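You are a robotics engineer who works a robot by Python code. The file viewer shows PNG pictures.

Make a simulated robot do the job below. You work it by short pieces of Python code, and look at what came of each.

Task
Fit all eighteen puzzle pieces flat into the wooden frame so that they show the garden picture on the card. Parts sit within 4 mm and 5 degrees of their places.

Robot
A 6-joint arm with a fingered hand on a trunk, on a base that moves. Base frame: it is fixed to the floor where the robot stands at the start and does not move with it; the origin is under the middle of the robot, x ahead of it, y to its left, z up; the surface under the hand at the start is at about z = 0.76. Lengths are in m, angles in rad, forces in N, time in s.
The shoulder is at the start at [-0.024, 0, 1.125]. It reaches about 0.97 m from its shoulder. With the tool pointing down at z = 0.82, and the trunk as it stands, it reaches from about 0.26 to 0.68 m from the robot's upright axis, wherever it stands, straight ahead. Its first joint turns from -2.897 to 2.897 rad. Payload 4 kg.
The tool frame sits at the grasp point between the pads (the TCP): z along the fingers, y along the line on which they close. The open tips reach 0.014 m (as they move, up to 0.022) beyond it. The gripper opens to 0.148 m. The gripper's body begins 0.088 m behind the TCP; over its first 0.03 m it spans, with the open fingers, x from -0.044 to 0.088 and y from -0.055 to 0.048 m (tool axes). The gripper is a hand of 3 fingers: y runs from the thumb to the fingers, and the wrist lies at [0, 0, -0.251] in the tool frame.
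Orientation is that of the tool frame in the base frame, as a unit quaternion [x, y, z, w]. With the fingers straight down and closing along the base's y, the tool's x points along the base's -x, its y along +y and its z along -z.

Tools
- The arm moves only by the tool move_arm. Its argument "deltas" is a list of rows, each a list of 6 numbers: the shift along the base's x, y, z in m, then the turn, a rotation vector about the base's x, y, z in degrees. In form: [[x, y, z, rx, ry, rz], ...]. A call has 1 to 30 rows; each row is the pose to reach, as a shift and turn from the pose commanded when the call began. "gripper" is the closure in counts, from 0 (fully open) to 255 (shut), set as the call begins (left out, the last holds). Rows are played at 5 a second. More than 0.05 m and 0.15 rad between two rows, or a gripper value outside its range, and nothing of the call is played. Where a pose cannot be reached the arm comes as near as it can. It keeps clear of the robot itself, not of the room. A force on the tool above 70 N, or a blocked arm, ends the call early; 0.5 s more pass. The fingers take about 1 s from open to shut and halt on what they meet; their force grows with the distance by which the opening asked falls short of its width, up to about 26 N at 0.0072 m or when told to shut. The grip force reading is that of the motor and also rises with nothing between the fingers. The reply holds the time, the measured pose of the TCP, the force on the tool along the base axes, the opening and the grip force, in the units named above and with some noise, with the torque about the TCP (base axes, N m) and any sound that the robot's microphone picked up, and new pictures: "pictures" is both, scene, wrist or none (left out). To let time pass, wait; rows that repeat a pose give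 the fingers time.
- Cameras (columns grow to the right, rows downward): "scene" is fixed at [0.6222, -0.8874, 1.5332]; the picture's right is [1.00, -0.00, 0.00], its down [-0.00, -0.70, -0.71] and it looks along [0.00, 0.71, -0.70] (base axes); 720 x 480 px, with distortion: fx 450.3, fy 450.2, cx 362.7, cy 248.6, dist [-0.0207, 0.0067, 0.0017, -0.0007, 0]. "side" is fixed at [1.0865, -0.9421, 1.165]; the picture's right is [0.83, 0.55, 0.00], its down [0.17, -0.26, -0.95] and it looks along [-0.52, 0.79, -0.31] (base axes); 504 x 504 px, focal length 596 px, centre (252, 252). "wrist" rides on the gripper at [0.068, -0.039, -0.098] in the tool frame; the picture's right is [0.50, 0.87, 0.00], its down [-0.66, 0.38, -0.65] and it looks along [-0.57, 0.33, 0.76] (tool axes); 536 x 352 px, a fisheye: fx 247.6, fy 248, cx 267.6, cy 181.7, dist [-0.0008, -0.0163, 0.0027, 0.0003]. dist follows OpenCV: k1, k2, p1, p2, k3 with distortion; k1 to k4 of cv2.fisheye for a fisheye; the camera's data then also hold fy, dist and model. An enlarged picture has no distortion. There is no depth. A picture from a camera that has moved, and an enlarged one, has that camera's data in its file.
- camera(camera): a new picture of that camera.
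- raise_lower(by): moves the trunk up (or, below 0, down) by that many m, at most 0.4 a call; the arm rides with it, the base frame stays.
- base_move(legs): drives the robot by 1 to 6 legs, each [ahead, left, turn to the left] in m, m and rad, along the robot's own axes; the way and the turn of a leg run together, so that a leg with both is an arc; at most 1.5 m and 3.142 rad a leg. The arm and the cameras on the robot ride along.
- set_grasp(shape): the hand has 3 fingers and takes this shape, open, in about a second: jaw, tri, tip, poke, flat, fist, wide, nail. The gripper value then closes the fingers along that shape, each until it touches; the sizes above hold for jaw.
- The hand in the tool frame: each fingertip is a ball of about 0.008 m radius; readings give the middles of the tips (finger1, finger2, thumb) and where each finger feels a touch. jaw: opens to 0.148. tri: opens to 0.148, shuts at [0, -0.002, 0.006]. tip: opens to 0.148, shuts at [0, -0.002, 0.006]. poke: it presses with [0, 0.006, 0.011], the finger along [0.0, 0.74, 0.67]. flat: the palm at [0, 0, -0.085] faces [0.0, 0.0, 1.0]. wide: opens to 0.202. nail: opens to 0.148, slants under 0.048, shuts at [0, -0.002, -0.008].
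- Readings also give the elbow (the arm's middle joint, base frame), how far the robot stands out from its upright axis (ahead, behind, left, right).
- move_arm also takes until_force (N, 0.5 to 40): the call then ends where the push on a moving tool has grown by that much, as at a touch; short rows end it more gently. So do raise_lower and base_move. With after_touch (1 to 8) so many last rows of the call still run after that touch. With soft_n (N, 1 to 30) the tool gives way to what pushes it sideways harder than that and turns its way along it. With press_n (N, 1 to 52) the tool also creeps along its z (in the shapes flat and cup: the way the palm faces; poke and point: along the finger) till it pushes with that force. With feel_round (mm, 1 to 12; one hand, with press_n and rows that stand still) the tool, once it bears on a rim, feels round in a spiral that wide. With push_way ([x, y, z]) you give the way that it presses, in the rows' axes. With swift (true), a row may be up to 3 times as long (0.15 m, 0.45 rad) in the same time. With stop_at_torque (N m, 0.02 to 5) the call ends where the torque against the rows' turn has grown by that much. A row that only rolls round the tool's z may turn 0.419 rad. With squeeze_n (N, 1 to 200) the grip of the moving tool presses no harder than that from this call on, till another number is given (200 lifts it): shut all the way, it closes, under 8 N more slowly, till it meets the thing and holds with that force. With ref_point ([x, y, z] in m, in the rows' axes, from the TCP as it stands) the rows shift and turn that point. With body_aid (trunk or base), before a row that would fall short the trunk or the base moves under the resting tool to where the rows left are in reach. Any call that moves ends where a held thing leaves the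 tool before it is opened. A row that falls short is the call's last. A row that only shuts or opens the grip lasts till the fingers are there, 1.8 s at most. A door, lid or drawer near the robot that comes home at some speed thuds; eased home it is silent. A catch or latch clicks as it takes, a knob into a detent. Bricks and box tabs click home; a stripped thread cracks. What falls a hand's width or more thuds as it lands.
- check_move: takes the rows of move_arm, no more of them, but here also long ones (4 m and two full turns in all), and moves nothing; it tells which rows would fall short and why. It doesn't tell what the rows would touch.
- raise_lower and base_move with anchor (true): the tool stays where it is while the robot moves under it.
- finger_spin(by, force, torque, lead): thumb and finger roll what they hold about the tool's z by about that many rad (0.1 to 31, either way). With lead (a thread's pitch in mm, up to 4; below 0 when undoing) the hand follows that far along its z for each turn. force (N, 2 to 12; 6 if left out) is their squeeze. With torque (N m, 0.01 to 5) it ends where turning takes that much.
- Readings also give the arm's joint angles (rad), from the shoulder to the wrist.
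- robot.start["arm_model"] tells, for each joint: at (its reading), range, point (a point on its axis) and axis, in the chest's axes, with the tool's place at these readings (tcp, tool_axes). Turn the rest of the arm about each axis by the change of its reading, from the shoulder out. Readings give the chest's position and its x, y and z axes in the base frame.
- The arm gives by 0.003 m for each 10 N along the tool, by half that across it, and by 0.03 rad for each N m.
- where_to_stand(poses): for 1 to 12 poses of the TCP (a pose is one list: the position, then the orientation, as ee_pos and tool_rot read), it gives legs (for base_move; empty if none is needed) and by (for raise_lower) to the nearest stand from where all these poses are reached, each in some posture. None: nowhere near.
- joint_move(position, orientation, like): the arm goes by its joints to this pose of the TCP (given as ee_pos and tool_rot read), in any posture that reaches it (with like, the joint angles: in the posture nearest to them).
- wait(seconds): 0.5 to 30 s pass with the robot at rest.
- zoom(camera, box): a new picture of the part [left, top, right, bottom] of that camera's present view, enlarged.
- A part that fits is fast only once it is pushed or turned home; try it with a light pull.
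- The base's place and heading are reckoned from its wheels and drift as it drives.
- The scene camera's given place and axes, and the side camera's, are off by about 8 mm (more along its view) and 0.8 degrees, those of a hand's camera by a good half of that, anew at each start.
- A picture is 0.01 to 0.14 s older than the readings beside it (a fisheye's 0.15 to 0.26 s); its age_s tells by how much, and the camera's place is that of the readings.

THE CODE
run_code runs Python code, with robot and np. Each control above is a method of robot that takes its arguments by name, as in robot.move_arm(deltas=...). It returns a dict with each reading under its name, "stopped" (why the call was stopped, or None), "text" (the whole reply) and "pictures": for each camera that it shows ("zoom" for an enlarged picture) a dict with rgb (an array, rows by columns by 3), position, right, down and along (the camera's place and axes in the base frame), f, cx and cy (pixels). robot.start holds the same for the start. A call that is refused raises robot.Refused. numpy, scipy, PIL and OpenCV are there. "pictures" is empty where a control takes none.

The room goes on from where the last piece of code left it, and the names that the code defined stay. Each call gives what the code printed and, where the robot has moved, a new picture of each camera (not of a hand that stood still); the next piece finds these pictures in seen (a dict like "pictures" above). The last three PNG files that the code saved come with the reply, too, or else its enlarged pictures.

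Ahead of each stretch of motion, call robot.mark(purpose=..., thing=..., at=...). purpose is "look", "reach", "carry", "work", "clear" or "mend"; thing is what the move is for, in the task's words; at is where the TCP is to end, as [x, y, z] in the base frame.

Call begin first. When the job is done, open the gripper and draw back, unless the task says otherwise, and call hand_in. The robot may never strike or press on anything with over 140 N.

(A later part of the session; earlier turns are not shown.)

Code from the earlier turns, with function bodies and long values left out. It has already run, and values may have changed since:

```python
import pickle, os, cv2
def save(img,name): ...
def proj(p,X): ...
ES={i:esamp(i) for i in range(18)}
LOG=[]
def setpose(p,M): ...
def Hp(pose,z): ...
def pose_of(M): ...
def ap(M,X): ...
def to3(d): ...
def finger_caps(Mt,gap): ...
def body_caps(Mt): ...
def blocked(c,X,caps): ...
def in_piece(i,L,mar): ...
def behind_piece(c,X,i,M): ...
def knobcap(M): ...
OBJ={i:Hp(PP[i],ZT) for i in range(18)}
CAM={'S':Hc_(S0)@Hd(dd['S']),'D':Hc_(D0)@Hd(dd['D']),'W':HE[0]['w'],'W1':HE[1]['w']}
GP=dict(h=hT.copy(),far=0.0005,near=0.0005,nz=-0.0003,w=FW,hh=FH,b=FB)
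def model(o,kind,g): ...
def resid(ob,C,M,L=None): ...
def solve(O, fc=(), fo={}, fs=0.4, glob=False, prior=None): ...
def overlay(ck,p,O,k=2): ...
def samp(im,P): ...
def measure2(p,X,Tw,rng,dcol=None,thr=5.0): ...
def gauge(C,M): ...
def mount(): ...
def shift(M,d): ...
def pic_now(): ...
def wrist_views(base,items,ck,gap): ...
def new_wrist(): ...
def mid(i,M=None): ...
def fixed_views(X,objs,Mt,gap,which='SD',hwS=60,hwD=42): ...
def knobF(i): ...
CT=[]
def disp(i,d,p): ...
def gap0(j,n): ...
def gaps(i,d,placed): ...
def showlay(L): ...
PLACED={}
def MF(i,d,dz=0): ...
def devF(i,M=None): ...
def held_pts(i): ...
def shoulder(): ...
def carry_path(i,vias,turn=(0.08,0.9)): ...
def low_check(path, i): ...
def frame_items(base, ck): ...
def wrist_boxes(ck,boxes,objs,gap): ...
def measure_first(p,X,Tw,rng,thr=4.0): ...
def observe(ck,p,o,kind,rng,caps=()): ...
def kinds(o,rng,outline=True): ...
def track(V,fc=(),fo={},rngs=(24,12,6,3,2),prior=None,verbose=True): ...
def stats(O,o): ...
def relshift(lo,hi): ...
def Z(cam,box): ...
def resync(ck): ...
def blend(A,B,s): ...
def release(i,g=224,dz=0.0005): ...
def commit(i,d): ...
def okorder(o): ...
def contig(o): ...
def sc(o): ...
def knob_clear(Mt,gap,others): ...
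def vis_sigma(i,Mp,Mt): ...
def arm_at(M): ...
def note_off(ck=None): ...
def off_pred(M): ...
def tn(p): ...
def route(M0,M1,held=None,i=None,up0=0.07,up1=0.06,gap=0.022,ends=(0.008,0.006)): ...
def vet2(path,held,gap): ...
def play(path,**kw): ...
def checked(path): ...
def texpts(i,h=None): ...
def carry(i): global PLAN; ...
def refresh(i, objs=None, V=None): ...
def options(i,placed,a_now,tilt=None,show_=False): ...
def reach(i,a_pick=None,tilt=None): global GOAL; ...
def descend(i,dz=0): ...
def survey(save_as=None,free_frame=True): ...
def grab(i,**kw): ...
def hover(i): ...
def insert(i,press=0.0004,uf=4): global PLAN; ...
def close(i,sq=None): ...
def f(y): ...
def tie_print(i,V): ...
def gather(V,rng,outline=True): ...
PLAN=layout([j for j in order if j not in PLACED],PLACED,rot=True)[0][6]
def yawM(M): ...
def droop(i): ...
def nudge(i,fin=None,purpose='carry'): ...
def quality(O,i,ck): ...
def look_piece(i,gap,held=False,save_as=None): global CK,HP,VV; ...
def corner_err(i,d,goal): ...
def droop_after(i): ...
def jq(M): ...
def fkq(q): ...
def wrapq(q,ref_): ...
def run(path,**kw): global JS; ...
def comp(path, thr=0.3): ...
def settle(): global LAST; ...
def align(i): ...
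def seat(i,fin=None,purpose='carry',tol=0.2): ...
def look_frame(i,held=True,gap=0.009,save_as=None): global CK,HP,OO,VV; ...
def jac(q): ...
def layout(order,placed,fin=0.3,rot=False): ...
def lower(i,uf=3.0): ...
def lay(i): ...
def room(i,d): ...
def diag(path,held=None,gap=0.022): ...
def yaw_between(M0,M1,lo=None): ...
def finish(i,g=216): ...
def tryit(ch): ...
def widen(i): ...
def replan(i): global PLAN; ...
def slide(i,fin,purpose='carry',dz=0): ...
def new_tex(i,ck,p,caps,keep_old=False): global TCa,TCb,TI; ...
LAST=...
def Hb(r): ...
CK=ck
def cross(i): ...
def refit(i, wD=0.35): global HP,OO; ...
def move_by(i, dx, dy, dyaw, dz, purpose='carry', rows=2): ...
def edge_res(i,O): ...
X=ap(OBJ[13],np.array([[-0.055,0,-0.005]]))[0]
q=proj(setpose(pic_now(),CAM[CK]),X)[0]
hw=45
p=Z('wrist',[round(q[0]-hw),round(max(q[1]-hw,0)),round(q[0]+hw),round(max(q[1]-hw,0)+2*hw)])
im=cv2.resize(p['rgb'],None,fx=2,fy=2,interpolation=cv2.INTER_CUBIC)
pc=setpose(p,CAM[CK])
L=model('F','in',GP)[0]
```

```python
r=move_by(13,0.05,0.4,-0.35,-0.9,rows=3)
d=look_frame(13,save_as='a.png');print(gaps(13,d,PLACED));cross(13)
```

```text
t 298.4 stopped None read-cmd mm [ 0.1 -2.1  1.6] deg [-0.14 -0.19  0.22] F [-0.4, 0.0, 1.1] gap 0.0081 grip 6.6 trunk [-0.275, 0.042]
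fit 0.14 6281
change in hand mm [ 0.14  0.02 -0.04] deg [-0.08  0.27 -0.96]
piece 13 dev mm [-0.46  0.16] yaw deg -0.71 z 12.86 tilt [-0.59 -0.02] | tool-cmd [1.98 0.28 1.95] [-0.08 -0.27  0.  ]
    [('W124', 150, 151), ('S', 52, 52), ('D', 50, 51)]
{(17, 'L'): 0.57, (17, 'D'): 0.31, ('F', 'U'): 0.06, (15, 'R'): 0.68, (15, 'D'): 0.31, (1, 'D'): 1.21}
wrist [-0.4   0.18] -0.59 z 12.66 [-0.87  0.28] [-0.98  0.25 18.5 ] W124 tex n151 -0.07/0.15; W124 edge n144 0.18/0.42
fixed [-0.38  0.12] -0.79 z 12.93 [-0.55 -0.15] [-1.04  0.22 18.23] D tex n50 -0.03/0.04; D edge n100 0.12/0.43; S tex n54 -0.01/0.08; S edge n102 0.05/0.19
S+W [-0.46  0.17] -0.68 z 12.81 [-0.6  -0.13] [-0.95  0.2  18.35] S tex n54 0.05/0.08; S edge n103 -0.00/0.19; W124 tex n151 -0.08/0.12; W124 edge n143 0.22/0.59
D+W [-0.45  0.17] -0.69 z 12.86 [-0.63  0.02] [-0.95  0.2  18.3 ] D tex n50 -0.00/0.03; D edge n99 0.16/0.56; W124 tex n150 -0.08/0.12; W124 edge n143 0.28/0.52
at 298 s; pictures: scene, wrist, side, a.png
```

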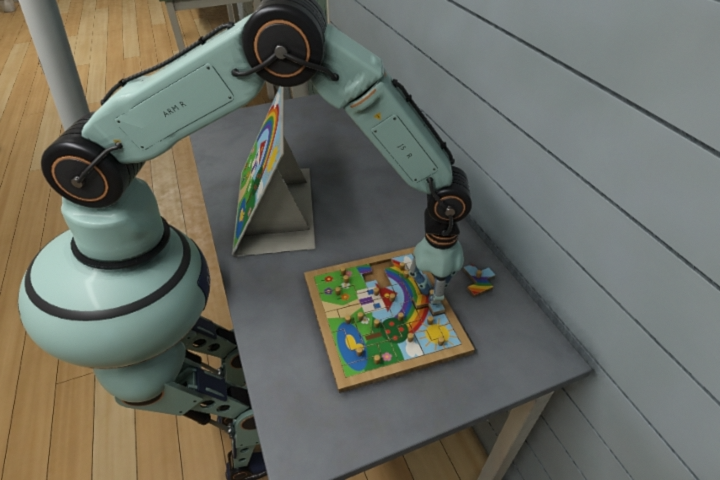

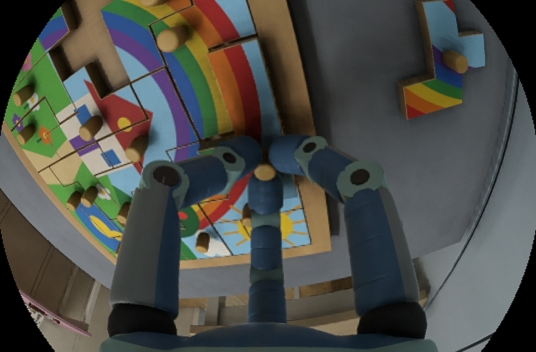

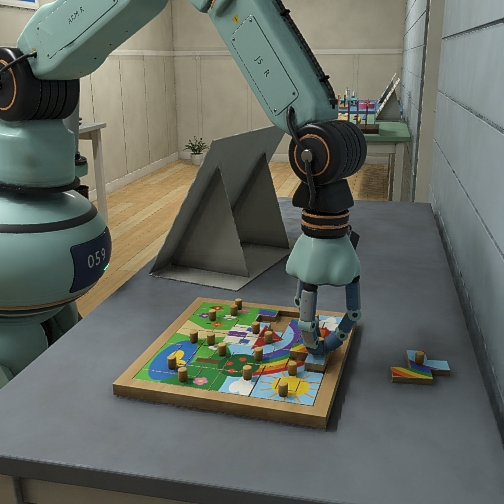

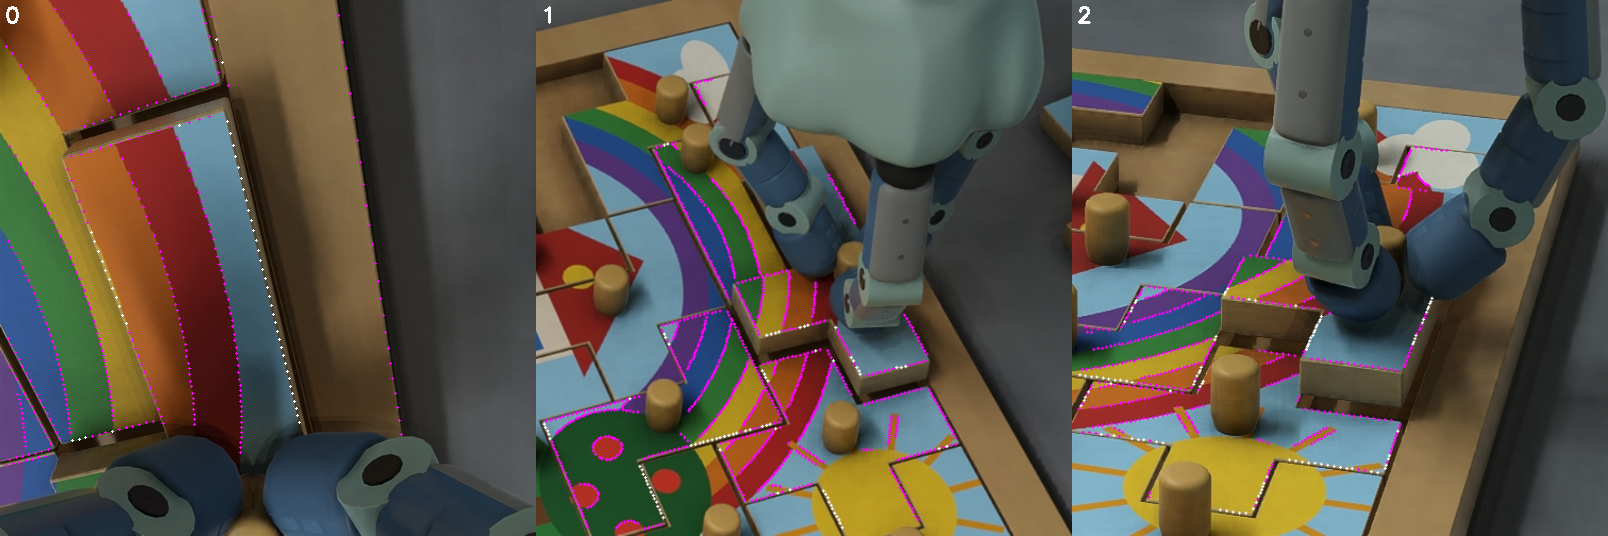

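```python
settle();print(LAST['clock'],LAST['grip_force'],LAST['finger_gap'],LAST.get('touch'),LAST['fingertips'])
d=look_frame(13);print(gaps(13,d,PLACED))
for kw,C,r in LOG[-5:]:print(r['clock'],r['grip_force'],r['finger_gap'],r['fingertips'])
```

```text
298.9 6.9 0.0081 [[0.0039, 0.0026, 0.0055], [-0.0066, 0.0033, 0.0064], [0.0, -0.0056, 0.0062]] [[0.009, 0.0063, 0.0065], [-0.0108, 0.0065, 0.0062], [-0.0001, -0.0114, 0.0063]]
fit 0.13 6269
change in hand mm [ 0.   -0.   -0.01] deg [-0.01 -0.    0.  ]
piece 13 dev mm [-0.46  0.15] yaw deg -0.71 z 12.85 tilt [-0.59 -0.01] | tool-cmd [1.97 0.27 1.93] [-0.08 -0.27  0.  ]
    [('W125', 150, 151), ('S', 52, 52), ('D', 50, 51)]
{(17, 'L'): 0.57, (17, 'D'): 0.3, ('F', 'U'): 0.07, (15, 'R'): 0.7, (15, 'D'): 0.3, (1, 'D'): 1.2}
290.8 0.0 0.0233 [[0.0172, 0.0086, 0.0063], [-0.0166, 0.0089, 0.0066], [-0.0003, -0.0193, 0.0057]]
291.9 10.3 0.0083 [[0.0106, 0.0064, 0.0069], [-0.011, 0.006, 0.0053], [-0.0002, -0.0119, 0.0069]]
295.7 7.3 0.0081 [[0.0091, 0.006, 0.0063], [-0.011, 0.006, 0.0053], [-0.0001, -0.0114, 0.0063]]
297.1 6.6 0.008 [[0.0095, 0.0041, 0.0065], [-0.0108, 0.0065, 0.0062], [-0.0001, -0.0114, 0.0063]]
298.4 6.6 0.0081 [[0.009, 0.0063, 0.0065], [-0.0108, 0.0065, 0.0062], [-0.0001, -0.0114, 0.0063]]
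at 299 s; pictures: scene, wrist, side, 1876_zoom.png, 1877_zoom.png, 1878_zoom.png
```

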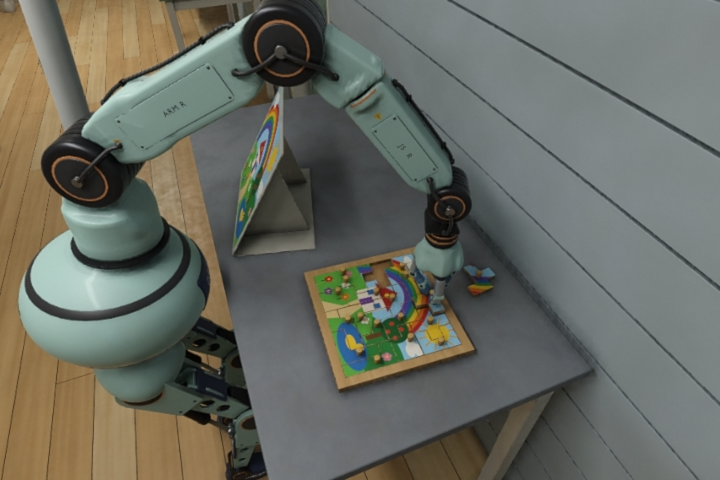

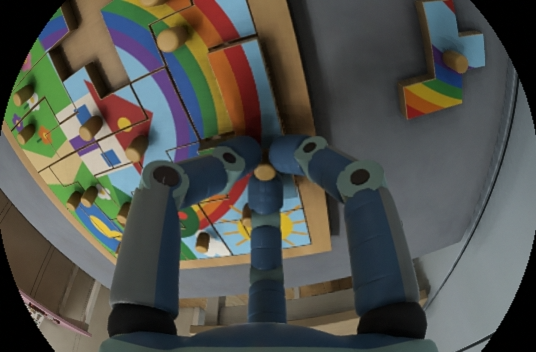

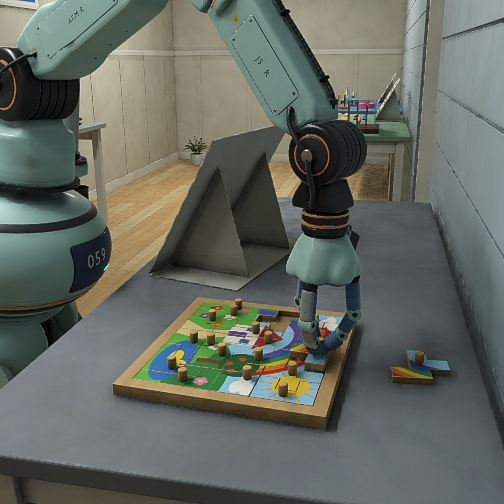

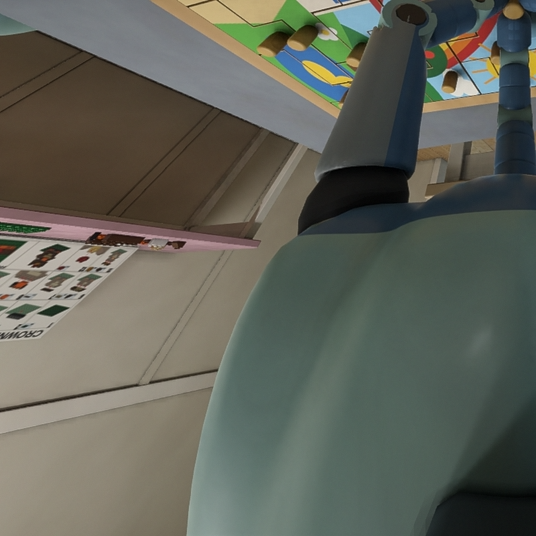

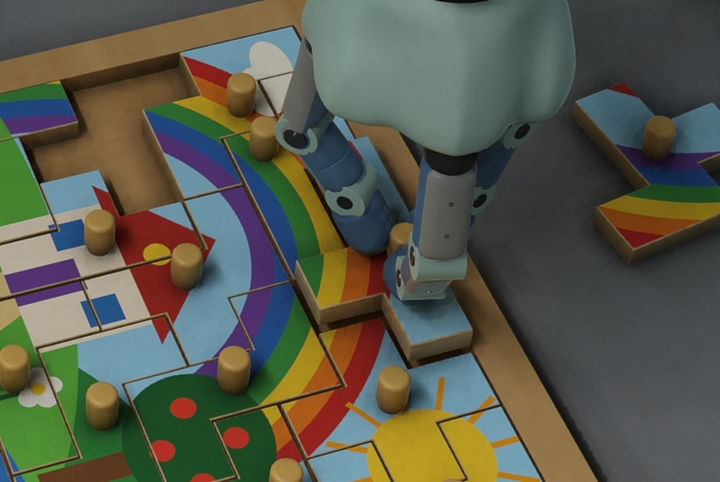

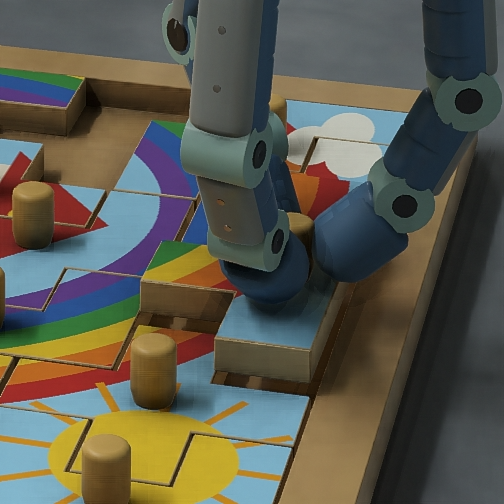

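```python
r=move_by(13,-0.05,0.0,0.68,-1.5,rows=3)
d=look_frame(13,save_as='a.png');print(gaps(13,d,PLACED),LAST['fingertips'])
```

```text
t 299.6 stopped None read-cmd mm [-0.1 -3.7  1.1] deg [-0.04 -0.13 -0.05] F [-0.4, -0.4, 0.8] gap 0.0081 grip 6.9 trunk [-0.275, 0.042]
fit 0.14 6283
change in hand mm [ 0.03  0.04 -0.15] deg [ 0.17 -0.07  0.09]
piece 13 dev mm [-0.44  0.08] yaw deg -0.25 z 10.42 tilt [-0.66 -0.16] | tool-cmd [1.9  0.2  1.15] [-0.07 -0.25 -0.31]
    [('W126', 151, 151), ('S', 54, 54), ('D', 50, 53)]
{(17, 'L'): 0.88, (17, 'D'): 0.12, ('F', 'U'): 0.65, (15, 'R'): 0.77, (15, 'D'): 0.54, (1, 'D'): 1.23} [[0.009, 0.0063, 0.0065], [-0.0108, 0.0065, 0.0062], [-0.0001, -0.0114, 0.0063]]
at 300 s; pictures: scene, wrist, side, a.png
```

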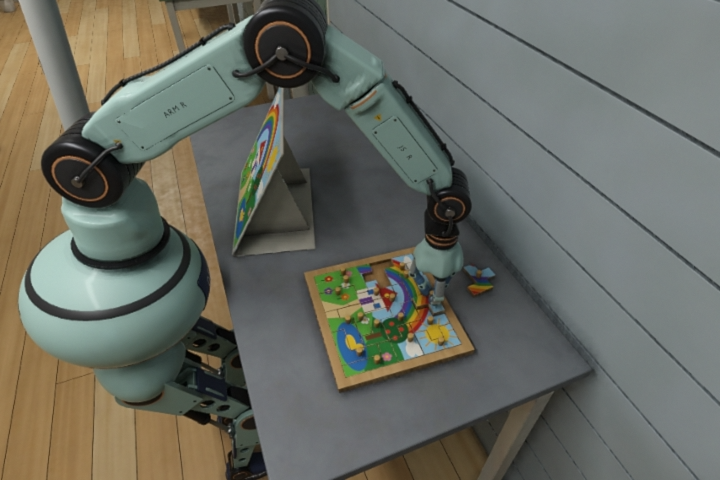

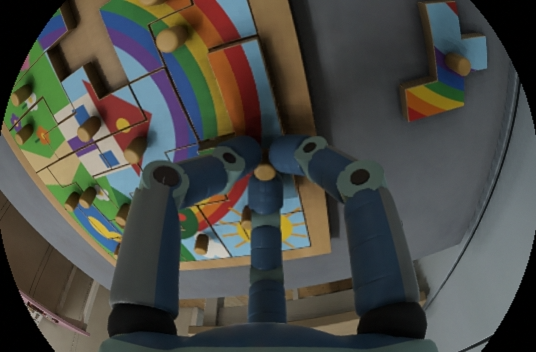

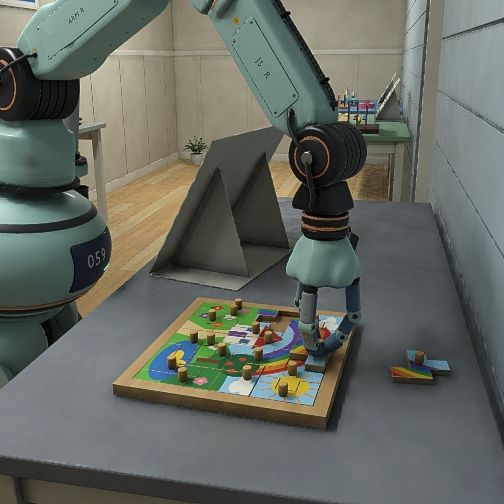

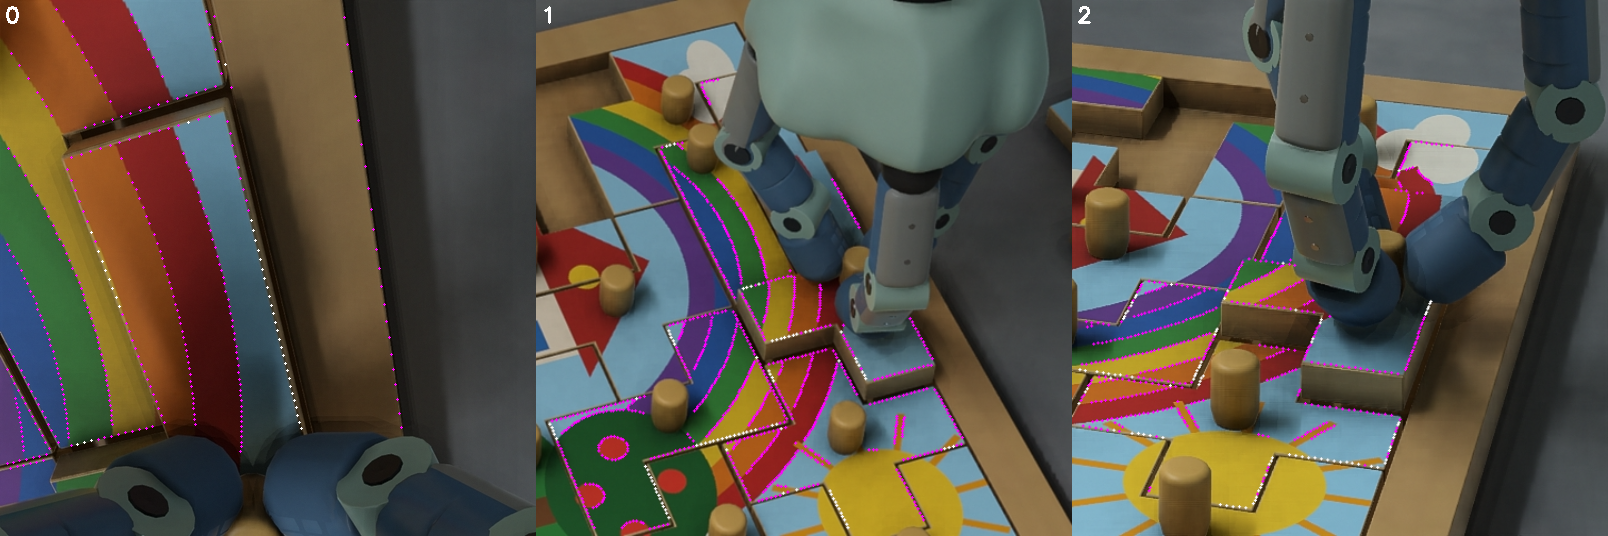

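```python
d,z,t=devF(13);PLAN['ins']=d+[-0.05,0.22,0];PLAN['fin']=d+[0,0.2,0]
r=lower(13);d,z,t=devF(13)
if z<1.4 and np.linalg.norm(t)<1.3 and not r['stopped']: ok=finish(13)
```

```text
t 301.2 stopped None read-cmd mm [-0.4 -1.2  3.1] deg [-0.04 -0.13 -0.05] F [-0.3, -0.3, -0.7] gap 0.0076 grip 7.0 trunk [-0.275, 0.042]
fit 0.14 6341
change in hand mm [-0.1  -0.21 -0.02] deg [-1.66  0.02  0.51]
piece 13 dev mm [-1.02  0.36] yaw deg 0.37 z 1.13 tilt [-0.64  1.5 ] | tool-cmd [2.06 0.69 1.81] [-0.06 -0.25 -0.19]
    [('W127', 154, 155), ('S', 52, 52), ('D', 47, 50)]
lowered {(17, 'L'): 0.48, (17, 'D'): 0.15, ('F', 'U'): 0.4, (15, 'R'): 1.48, (15, 'D'): 1.23, (1, 'D'): 1.52}
at 301 s; pictures: scene, wrist, side, a.png
```

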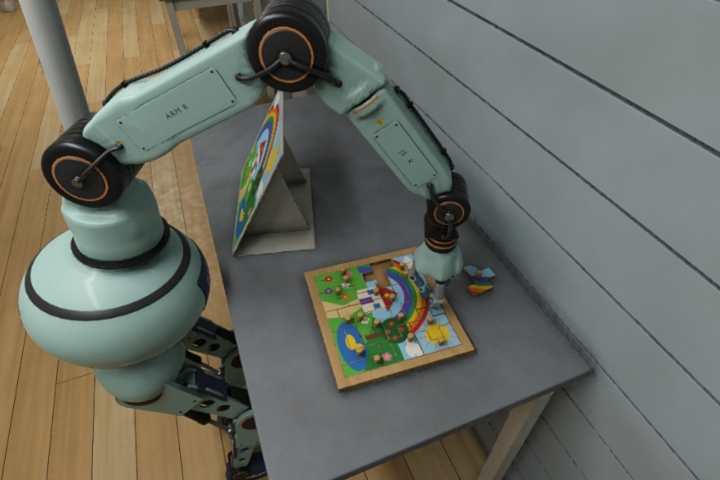

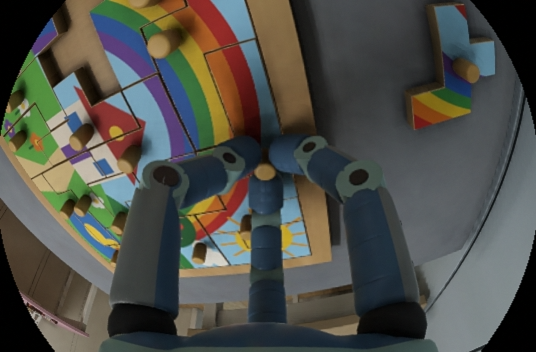

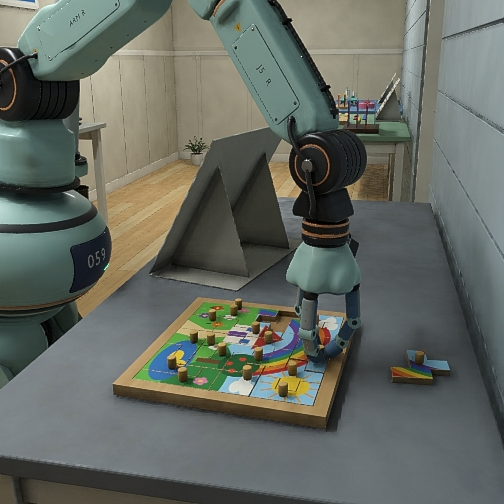

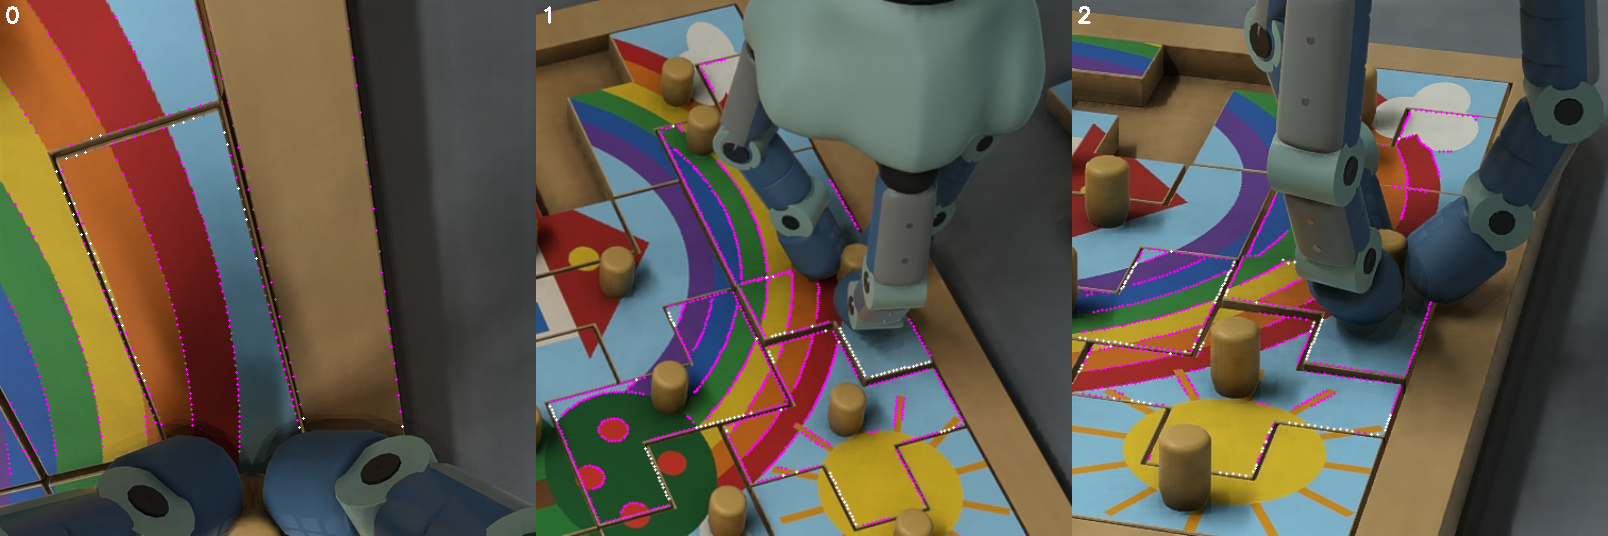

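```python
ok=finish(13)
for o in options(14,list(PLACED),LAST['joint angles'][6])[:12]:print(np.round(o,3))
```

```text
t 302.2 stopped None read-cmd mm [-0.5 -1.2  3.1] deg [-0.04 -0.13 -0.05] F [0.5, -0.9, -0.9] gap 0.0241 grip 0.1 trunk [-0.275, 0.042]
hp z 18.5 None
fit 0.14 6431
piece 13 dev mm [-1.25  0.24] yaw deg 0.42 z 0.18 tilt [0.03 0.14] | tool-cmd [1.97 0.64 1.91] [-0.06 -0.26 -0.19]
    [('W128', 157, 157), ('S', 86, 86), ('D', 71, 74)]
LAID 13 [-1.25  0.24] 0.42 {(17, 'L'): 0.22, (17, 'D'): -0.03, ('F', 'U'): 0.49, (15, 'R'): 1.69, (15, 'D'): 1.13, (1, 'D'): 1.4}
[  2.066 320.    148.423   0.131  12.999   0.121   0.038  -0.798   2.485  74.484 185.436]
[  2.129   0.    188.423   0.119  20.278   0.121   0.038  -1.496   1.786 114.483 185.429]
[  2.137  10.    198.423   0.113  16.831   0.121   0.038  -1.67    1.612 124.483 185.429]
[  2.139 330.    158.423   0.138  16.799   0.121   0.038  -0.972   2.31   84.484 185.433]
[  2.165 340.    168.423   0.135  21.109   0.121   0.038  -1.147   2.136  94.483 185.431]
[  2.17  350.    178.423   0.129  24.47    0.121   0.038  -1.321   1.961 104.483 185.43 ]
[  2.19   20.    208.423   0.113  14.505   0.121   0.038  -1.845   1.437 134.483 185.43 ]
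[  2.225  30.    218.423   0.11   13.746   0.121   0.038  -2.019   1.263 144.484 185.431]
[  2.252  40.    228.423   0.107  10.565   0.121   0.038  -2.194   1.088 154.484 185.433]
[  2.265 310.    138.423   0.152  10.055   0.121   0.038  -0.623   2.659  64.485 185.439]
[  2.288  50.    238.423   0.104   8.719   0.121   0.038  -2.368   0.914 164.485 185.435]
[  2.314 240.     68.423   0.169  20.278   0.121   0.038   0.598  -2.402   5.506 174.536]
at 302 s; pictures: scene, wrist, side, a.png
```

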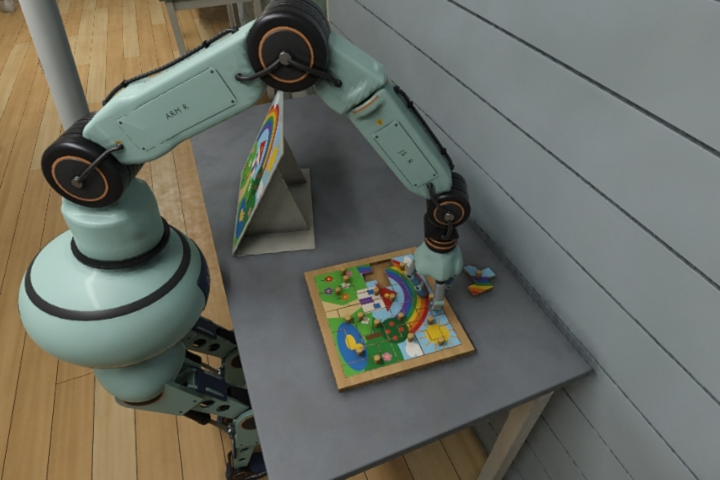

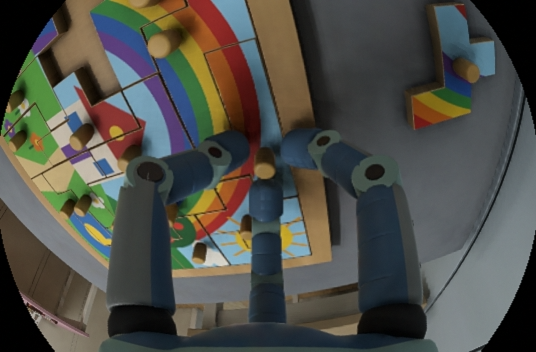

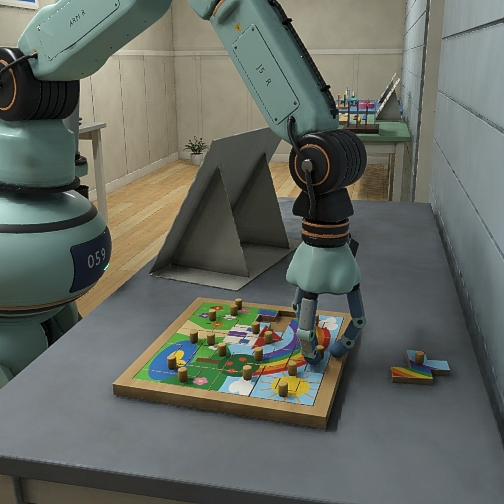

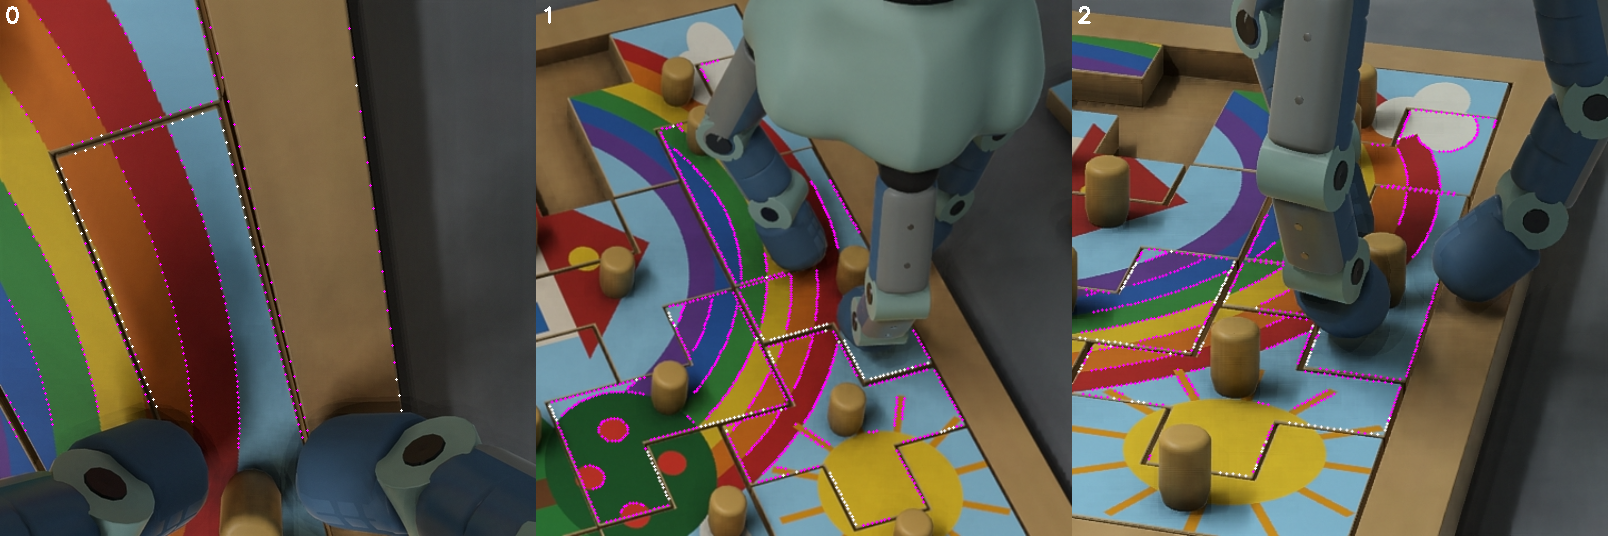

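```python
grab(14,a_pick=190);survey()
```

```text
route rows 19 easel 0.129 wall 0.040 turn 118
t 306.5 stopped None read-cmd mm [-1.4 -2.6  1.5] deg [ 0.11  0.23 -0.12] F [0.7, 0.1, -0.2] gap 0.0238 grip 0.1 trunk [-0.275, 0.042]
knob in tool mm [-0.43 -0.61 41.01] | (np.int64(87), 87) W129 tex n87 0.00/0.09; W129 edge n110 -0.00/0.20 | tool-cmd [1.4 0.9 1.3]
down by picture -22.2 by model -22.0
t 307.8 stopped None read-cmd mm [-0.5 -2.8  1.2] deg [ 0.11  0.23 -0.24] F [0.8, 0.0, 0.0] gap 0.0238 grip 0.1 trunk [-0.275, 0.042]
t 309.2 stopped None read-cmd mm [-0.7 -2.9  1.2] deg [ 0.11  0.23 -0.24] F [-0.2, 0.1, -0.3] gap 0.0103 grip 7.3 trunk [-0.275, 0.042]
[[0.004, 0.0021, 0.0057], [-0.0064, 0.0035, 0.0059], [-0.0002, -0.0065, 0.005]] [[0.0089, 0.0054, 0.006], [-0.0119, 0.0064, 0.006], [-0.0001, -0.012, 0.0051]]
moved by the grip mm [-1.42 -0.38  0.63] deg [-0.2  -0.08 -0.68]
knob in tool mm [-1.21 -0.47 18.01] | (np.int64(61), 61) D tex n117 -0.01/0.06; D edge n114 0.18/0.30; S tex n88 -0.01/0.07; S edge n88 0.09/0.27; W130 tex n63 0.00/0.09; W130 edge n69 0.15/0.26 | tool-cmd [1.2 0.4 0.9]
frame moved [-0.05 -0.04  0.07]
  3: 0.42 -0.65 0.14°  ;  2: 0.62 -0.32 0.14°  ;  6: 0.09 -0.88 -0.17°  ;  16: 0.14 -0.61 0.24°  ;  8: -0.09 -0.46 0.25°  ;  1: -0.32 -0.63 0.07°  ;  0: 0.20 -0.65 0.20°  ;  15: 0.10 0.01 0.34°  ;  7: 0.06 -0.37 0.11°  ;  5: -0.61 0.00 -0.06°  ;  17: -1.04 0.37 0.01°  ;  9: -0.95 -0.67 0.02°  ;  10: -0.31 -0.89 -0.05°  ;  11: -1.49 -0.85 -0.09°  ;  12: -0.62 -1.22 -0.31°  ;  4: 0.14 -0.22 -0.19°  ;  13: -1.04 0.18 0.32° change [ 0.21 -0.06 -0.09] ;
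at 309 s; pictures: scene, wrist, side, a.png, b.png
```

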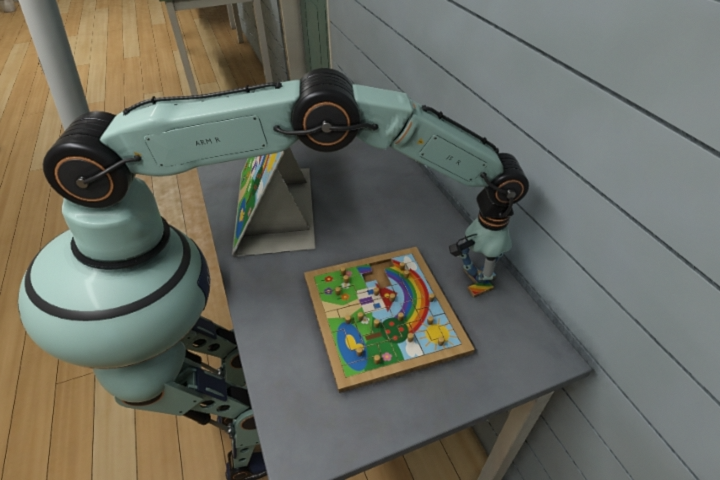

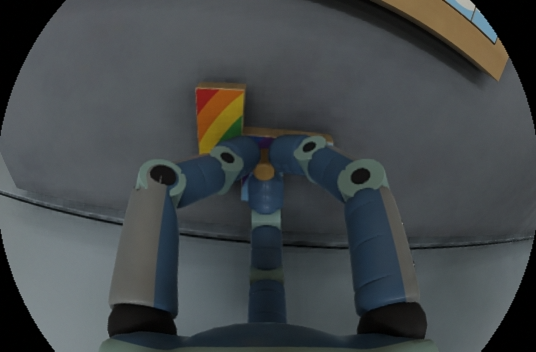

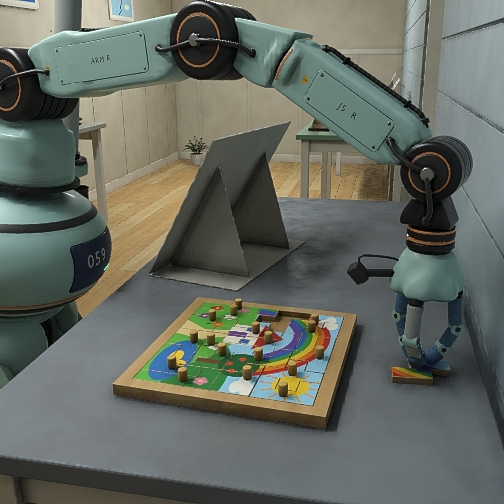

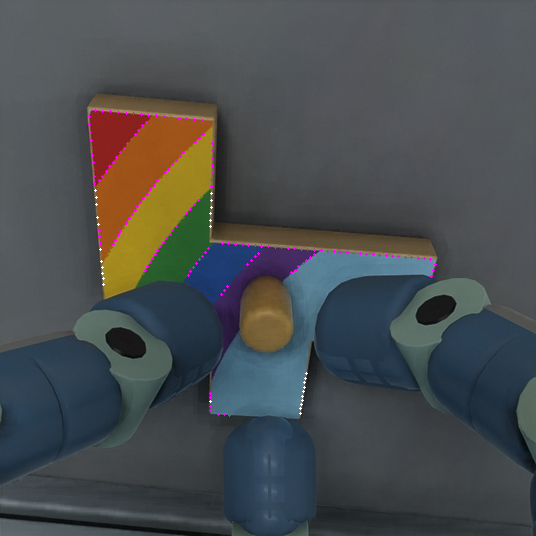

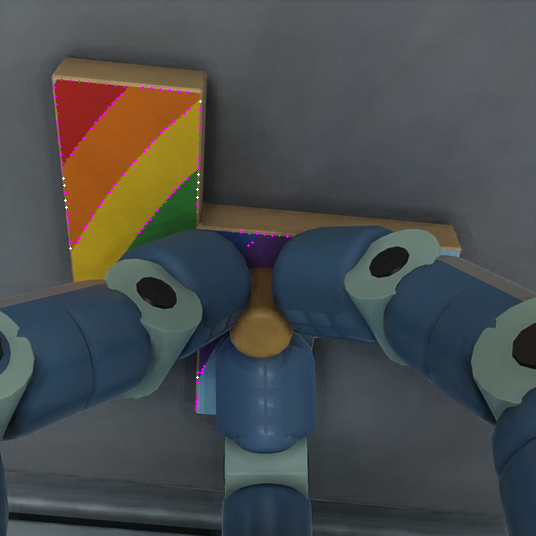

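```python
def widen(i,s_=0.1):
    from scipy.optimize import minimize
    P=dict(PLACED);base_=PLAN['ins'].copy();con=[(j,p,n) for ii,j,p,n in CT if ii==i and(j=='F' or j in P)]
    def G(x):
        d=np.r_[x[:2],x[2]*1e-2];return np.array([gap0(j,n)+(n@disp(j,P[j],p) if j in P else 0)-n@disp(i,d,p) for j,p,n in con])
    f=lambda x:np.log(np.exp(-G(x)/s_).sum()+np.exp(-1.3/s_))*s_+0.004*np.sum((x[:2]-PLAN['fin'][:2])**2)+0.04*x[2]**2
    s=minimize(f,np.r_[base_[:2],base_[2]*100+0.01],method='Nelder-Mead',options=dict(xatol=1e-3,fatol=1e-6));PLAN['ins']=np.r_[s.x[:2],s.x[2]*1e-2];PLAN['c']=G(s.x).min()
    return PLAN
replan(14);print(PLAN,gaps(14,PLAN['ins'],PLACED));assert np.abs(PLAN['ins'][:2]).max()<2
hover(14);cross(14)
```

```text
{'fin': array([-0.5936, -0.    , -0.    ]), 'ins': array([-0.5809, -0.3718, -0.0014]), 'c': np.float64(0.45903677855409597)} {(5, 'R'): 0.47, ('F', 'L'): 0.46, (5, 'U'): 0.92, (9, 'D'): 0.87, (12, 'R'): 0.5, (12, 'D'): 1.18, (9, 'L'): 0.88, (11, 'D'): 1.04}
plan {'fin': array([-0.5936, -0.    , -0.    ]), 'ins': array([-0.5809, -0.3718, -0.0014]), 'c': np.float64(0.45903677855409597)}
route rows 27 easel 0.127 wall 0.040 turn -188
over knobs 0.040
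t 315.0 stopped None read-cmd mm [-0.4 -2.3  1.7] deg [-0.39  0.16 -0.23] F [0.3, 0.1, 0.2] gap 0.0106 grip 10.2 trunk [-0.275, 0.042]
fit 0.14 8314
change in hand mm [-0.13 -0.15  0.45] deg [-0.96  0.53 -0.17]
piece 14 dev mm [-2.16 -0.87] yaw deg -0.62 z 15.45 tilt [0.18 1.11] | tool-cmd [1.07 0.54 0.83] [-0.39  0.04 -0.36]
    [('W131', 121, 121), ('S', 20, 20), ('D', 48, 50)]
{(5, 'R'): 1.67, ('F', 'L'): -1.24, (5, 'U'): 1.09, (9, 'D'): 0.47, (12, 'R'): 2.16, (12, 'D'): 0.39, (9, 'L'): -1.01, (11, 'D'): 0.41}
wrist [-2.2  -1.02] -0.57 z 15.26 [-0.13  1.29] [-1.55 -0.5  17.75] W131 tex n121 -0.01/0.09; W131 edge n131 0.04/0.15
fixed [-2.24 -0.94] -0.49 z 15.44 [0.26 1.17] [-1.5  -0.57 17.57] D tex n47 0.02/0.05; D edge n121 -0.00/0.22; S tex n19 0.01/0.07; S edge n93 -0.21/0.46
S+W [-2.17 -0.9 ] -0.62 z 15.39 [0.13 1.11] [-1.43 -0.52 17.62] S tex n19 0.22/0.22; S edge n93 -0.29/0.50; W131 tex n121 -0.02/0.10; W131 edge n131 0.17/0.21
D+W [-2.16 -0.86] -0.61 z 15.45 [0.16 1.11] [-1.39 -0.53 17.56] D tex n48 0.03/0.06; D edge n121 0.00/0.27; W131 tex n121 0.00/0.11; W131 edge n131 0.16/0.25
at 316 s; pictures: scene, wrist, side, a.png
```

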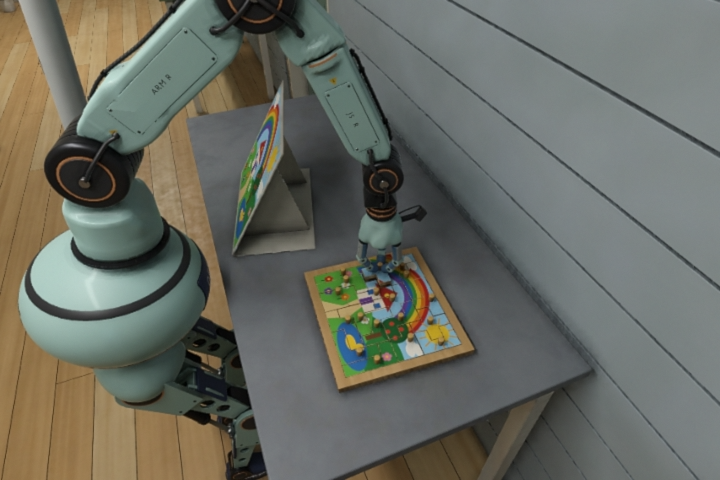

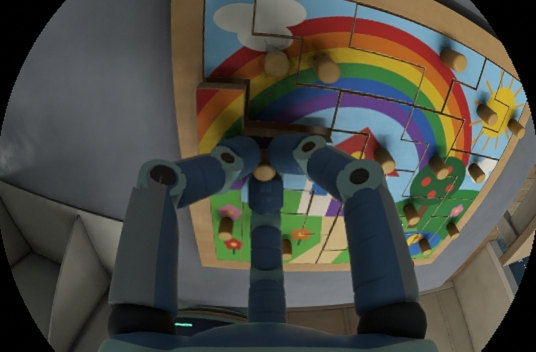

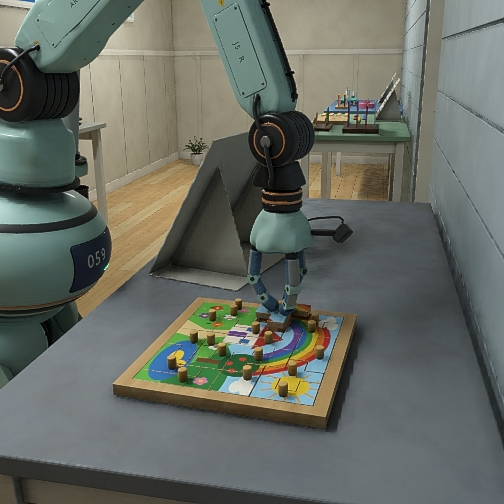

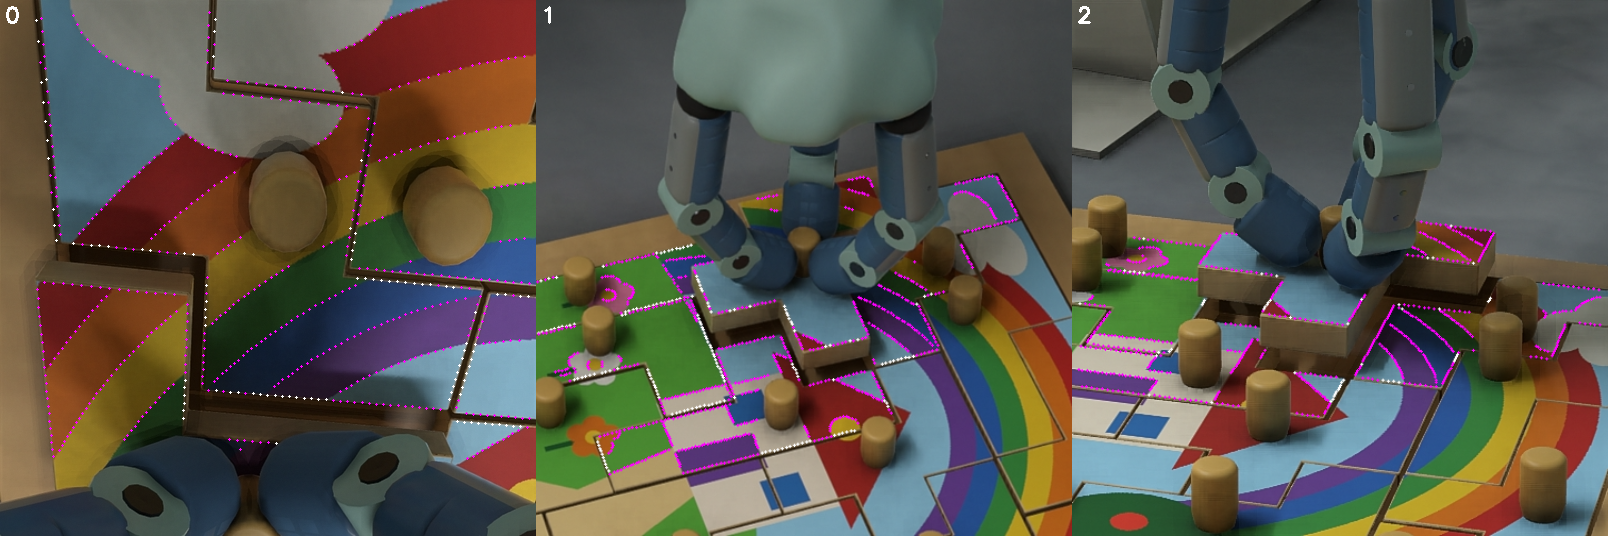

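```python
replan(14);print(PLAN);r=align(14);cross(14)
```

```text
{'fin': array([-0.599, -0.   , -0.   ]), 'ins': array([-0.5885, -0.3626, -0.0013]), 'c': np.float64(0.4523969851443309)}
t 316.3 stopped None read-cmd mm [-1.7 -2.   1.4] deg [-0.4   0.04 -0.08] F [-0.3, -0.6, 0.1] gap 0.0106 grip 10.0 trunk [-0.275, 0.042]
fit 0.15 8249
change in hand mm [-0.   -0.01 -0.02] deg [-0.   -0.01  0.  ]
piece 14 dev mm [0.45 0.44] yaw deg -0.11 z 13.31 tilt [0.16 1.11] | tool-cmd [ 2.06 -0.23  1.94] [-0.39  0.03 -0.4 ]
    [('W132', 121, 121), ('S', 19, 19), ('D', 47, 48)]
aligned {(5, 'R'): -0.6, ('F', 'L'): 1.48, (5, 'U'): 0.12, (9, 'D'): 1.65, (12, 'R'): -0.53, (12, 'D'): 1.95, (9, 'L'): 2.03, (11, 'D'): 1.85}
wrist [0.41 0.3 ] -0.07 z 13.14 [-0.15  1.29] [-1.56 -0.51 17.75] W132 tex n121 -0.02/0.09; W132 edge n131 0.01/0.17
fixed [0.3  0.36] 0.06 z 13.25 [0.26 1.18] [-1.54 -0.63 17.64] D tex n46 0.01/0.03; D edge n119 0.02/0.23; S tex n20 0.02/0.07; S edge n92 -0.37/0.45
S+W [0.44 0.41] -0.11 z 13.26 [0.11 1.11] [-1.43 -0.52 17.63] S tex n19 0.22/0.22; S edge n94 -0.32/0.45; W132 tex n121 -0.01/0.09; W132 edge n131 0.14/0.21
D+W [0.45 0.44] -0.11 z 13.31 [0.15 1.11] [-1.4  -0.53 17.58] D tex n46 0.03/0.05; D edge n119 -0.02/0.22; W132 tex n121 -0.02/0.10; W132 edge n131 0.14/0.25
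at 317 s; pictures: scene, wrist, side, a.png
```

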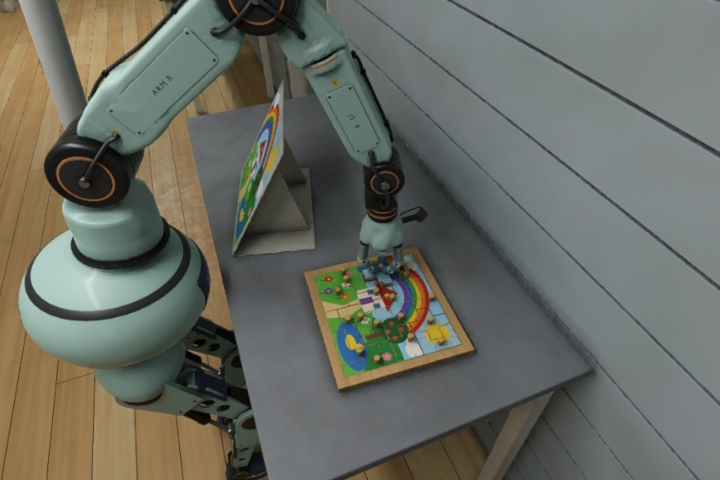

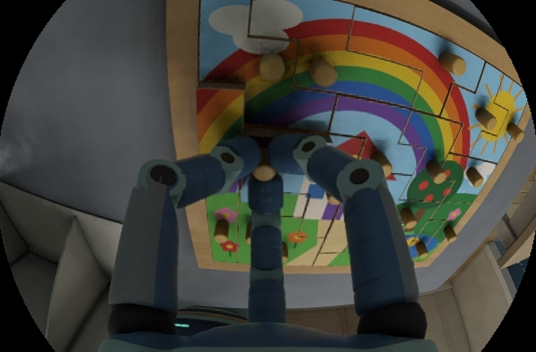

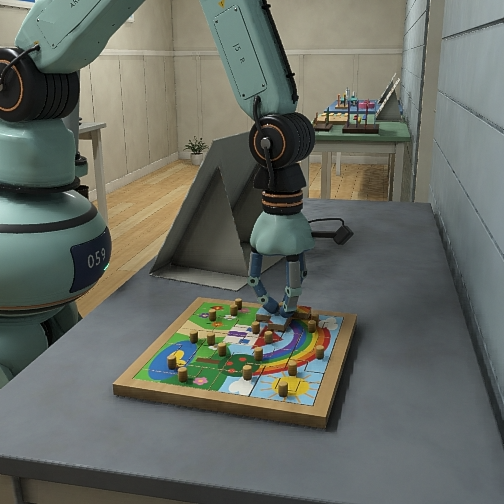

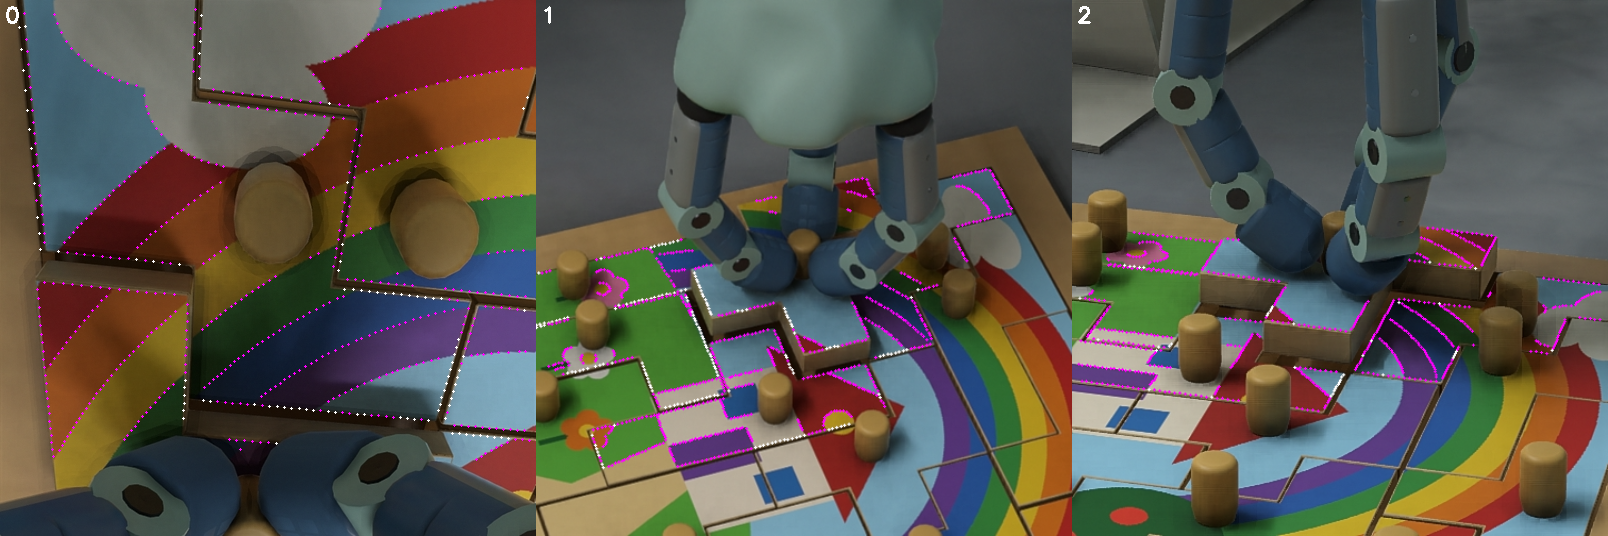

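```python
r=move_by(14,-0.75,-0.7,0,-1.6,rows=3)
d=look_frame(14,save_as='a.png');print(gaps(14,d,PLACED))
```

```text
t 317.5 stopped None read-cmd mm [-0.2 -2.6  2.2] deg [-0.4   0.04 -0.08] F [-0.2, -0.1, -0.6] gap 0.01 grip 9.7 trunk [-0.275, 0.042]
fit 0.15 8246
change in hand mm [-0.13 -0.16 -0.22] deg [-0.39  1.16 -0.32]
piece 14 dev mm [-1.1  -0.43] yaw deg -0.44 z 10.97 tilt [1.32 1.52] | tool-cmd [1.86 0.41 1.42] [-0.4   0.05 -0.4 ]
    [('W133', 121, 121), ('S', 20, 20), ('D', 47, 48)]
{(5, 'R'): 0.74, ('F', 'L'): -0.14, (5, 'U'): 0.77, (9, 'D'): 0.85, (12, 'R'): 1.15, (12, 'D'): 0.94, (9, 'L'): 0.24, (11, 'D'): 0.9}
at 318 s; pictures: scene, wrist, side, a.png
```

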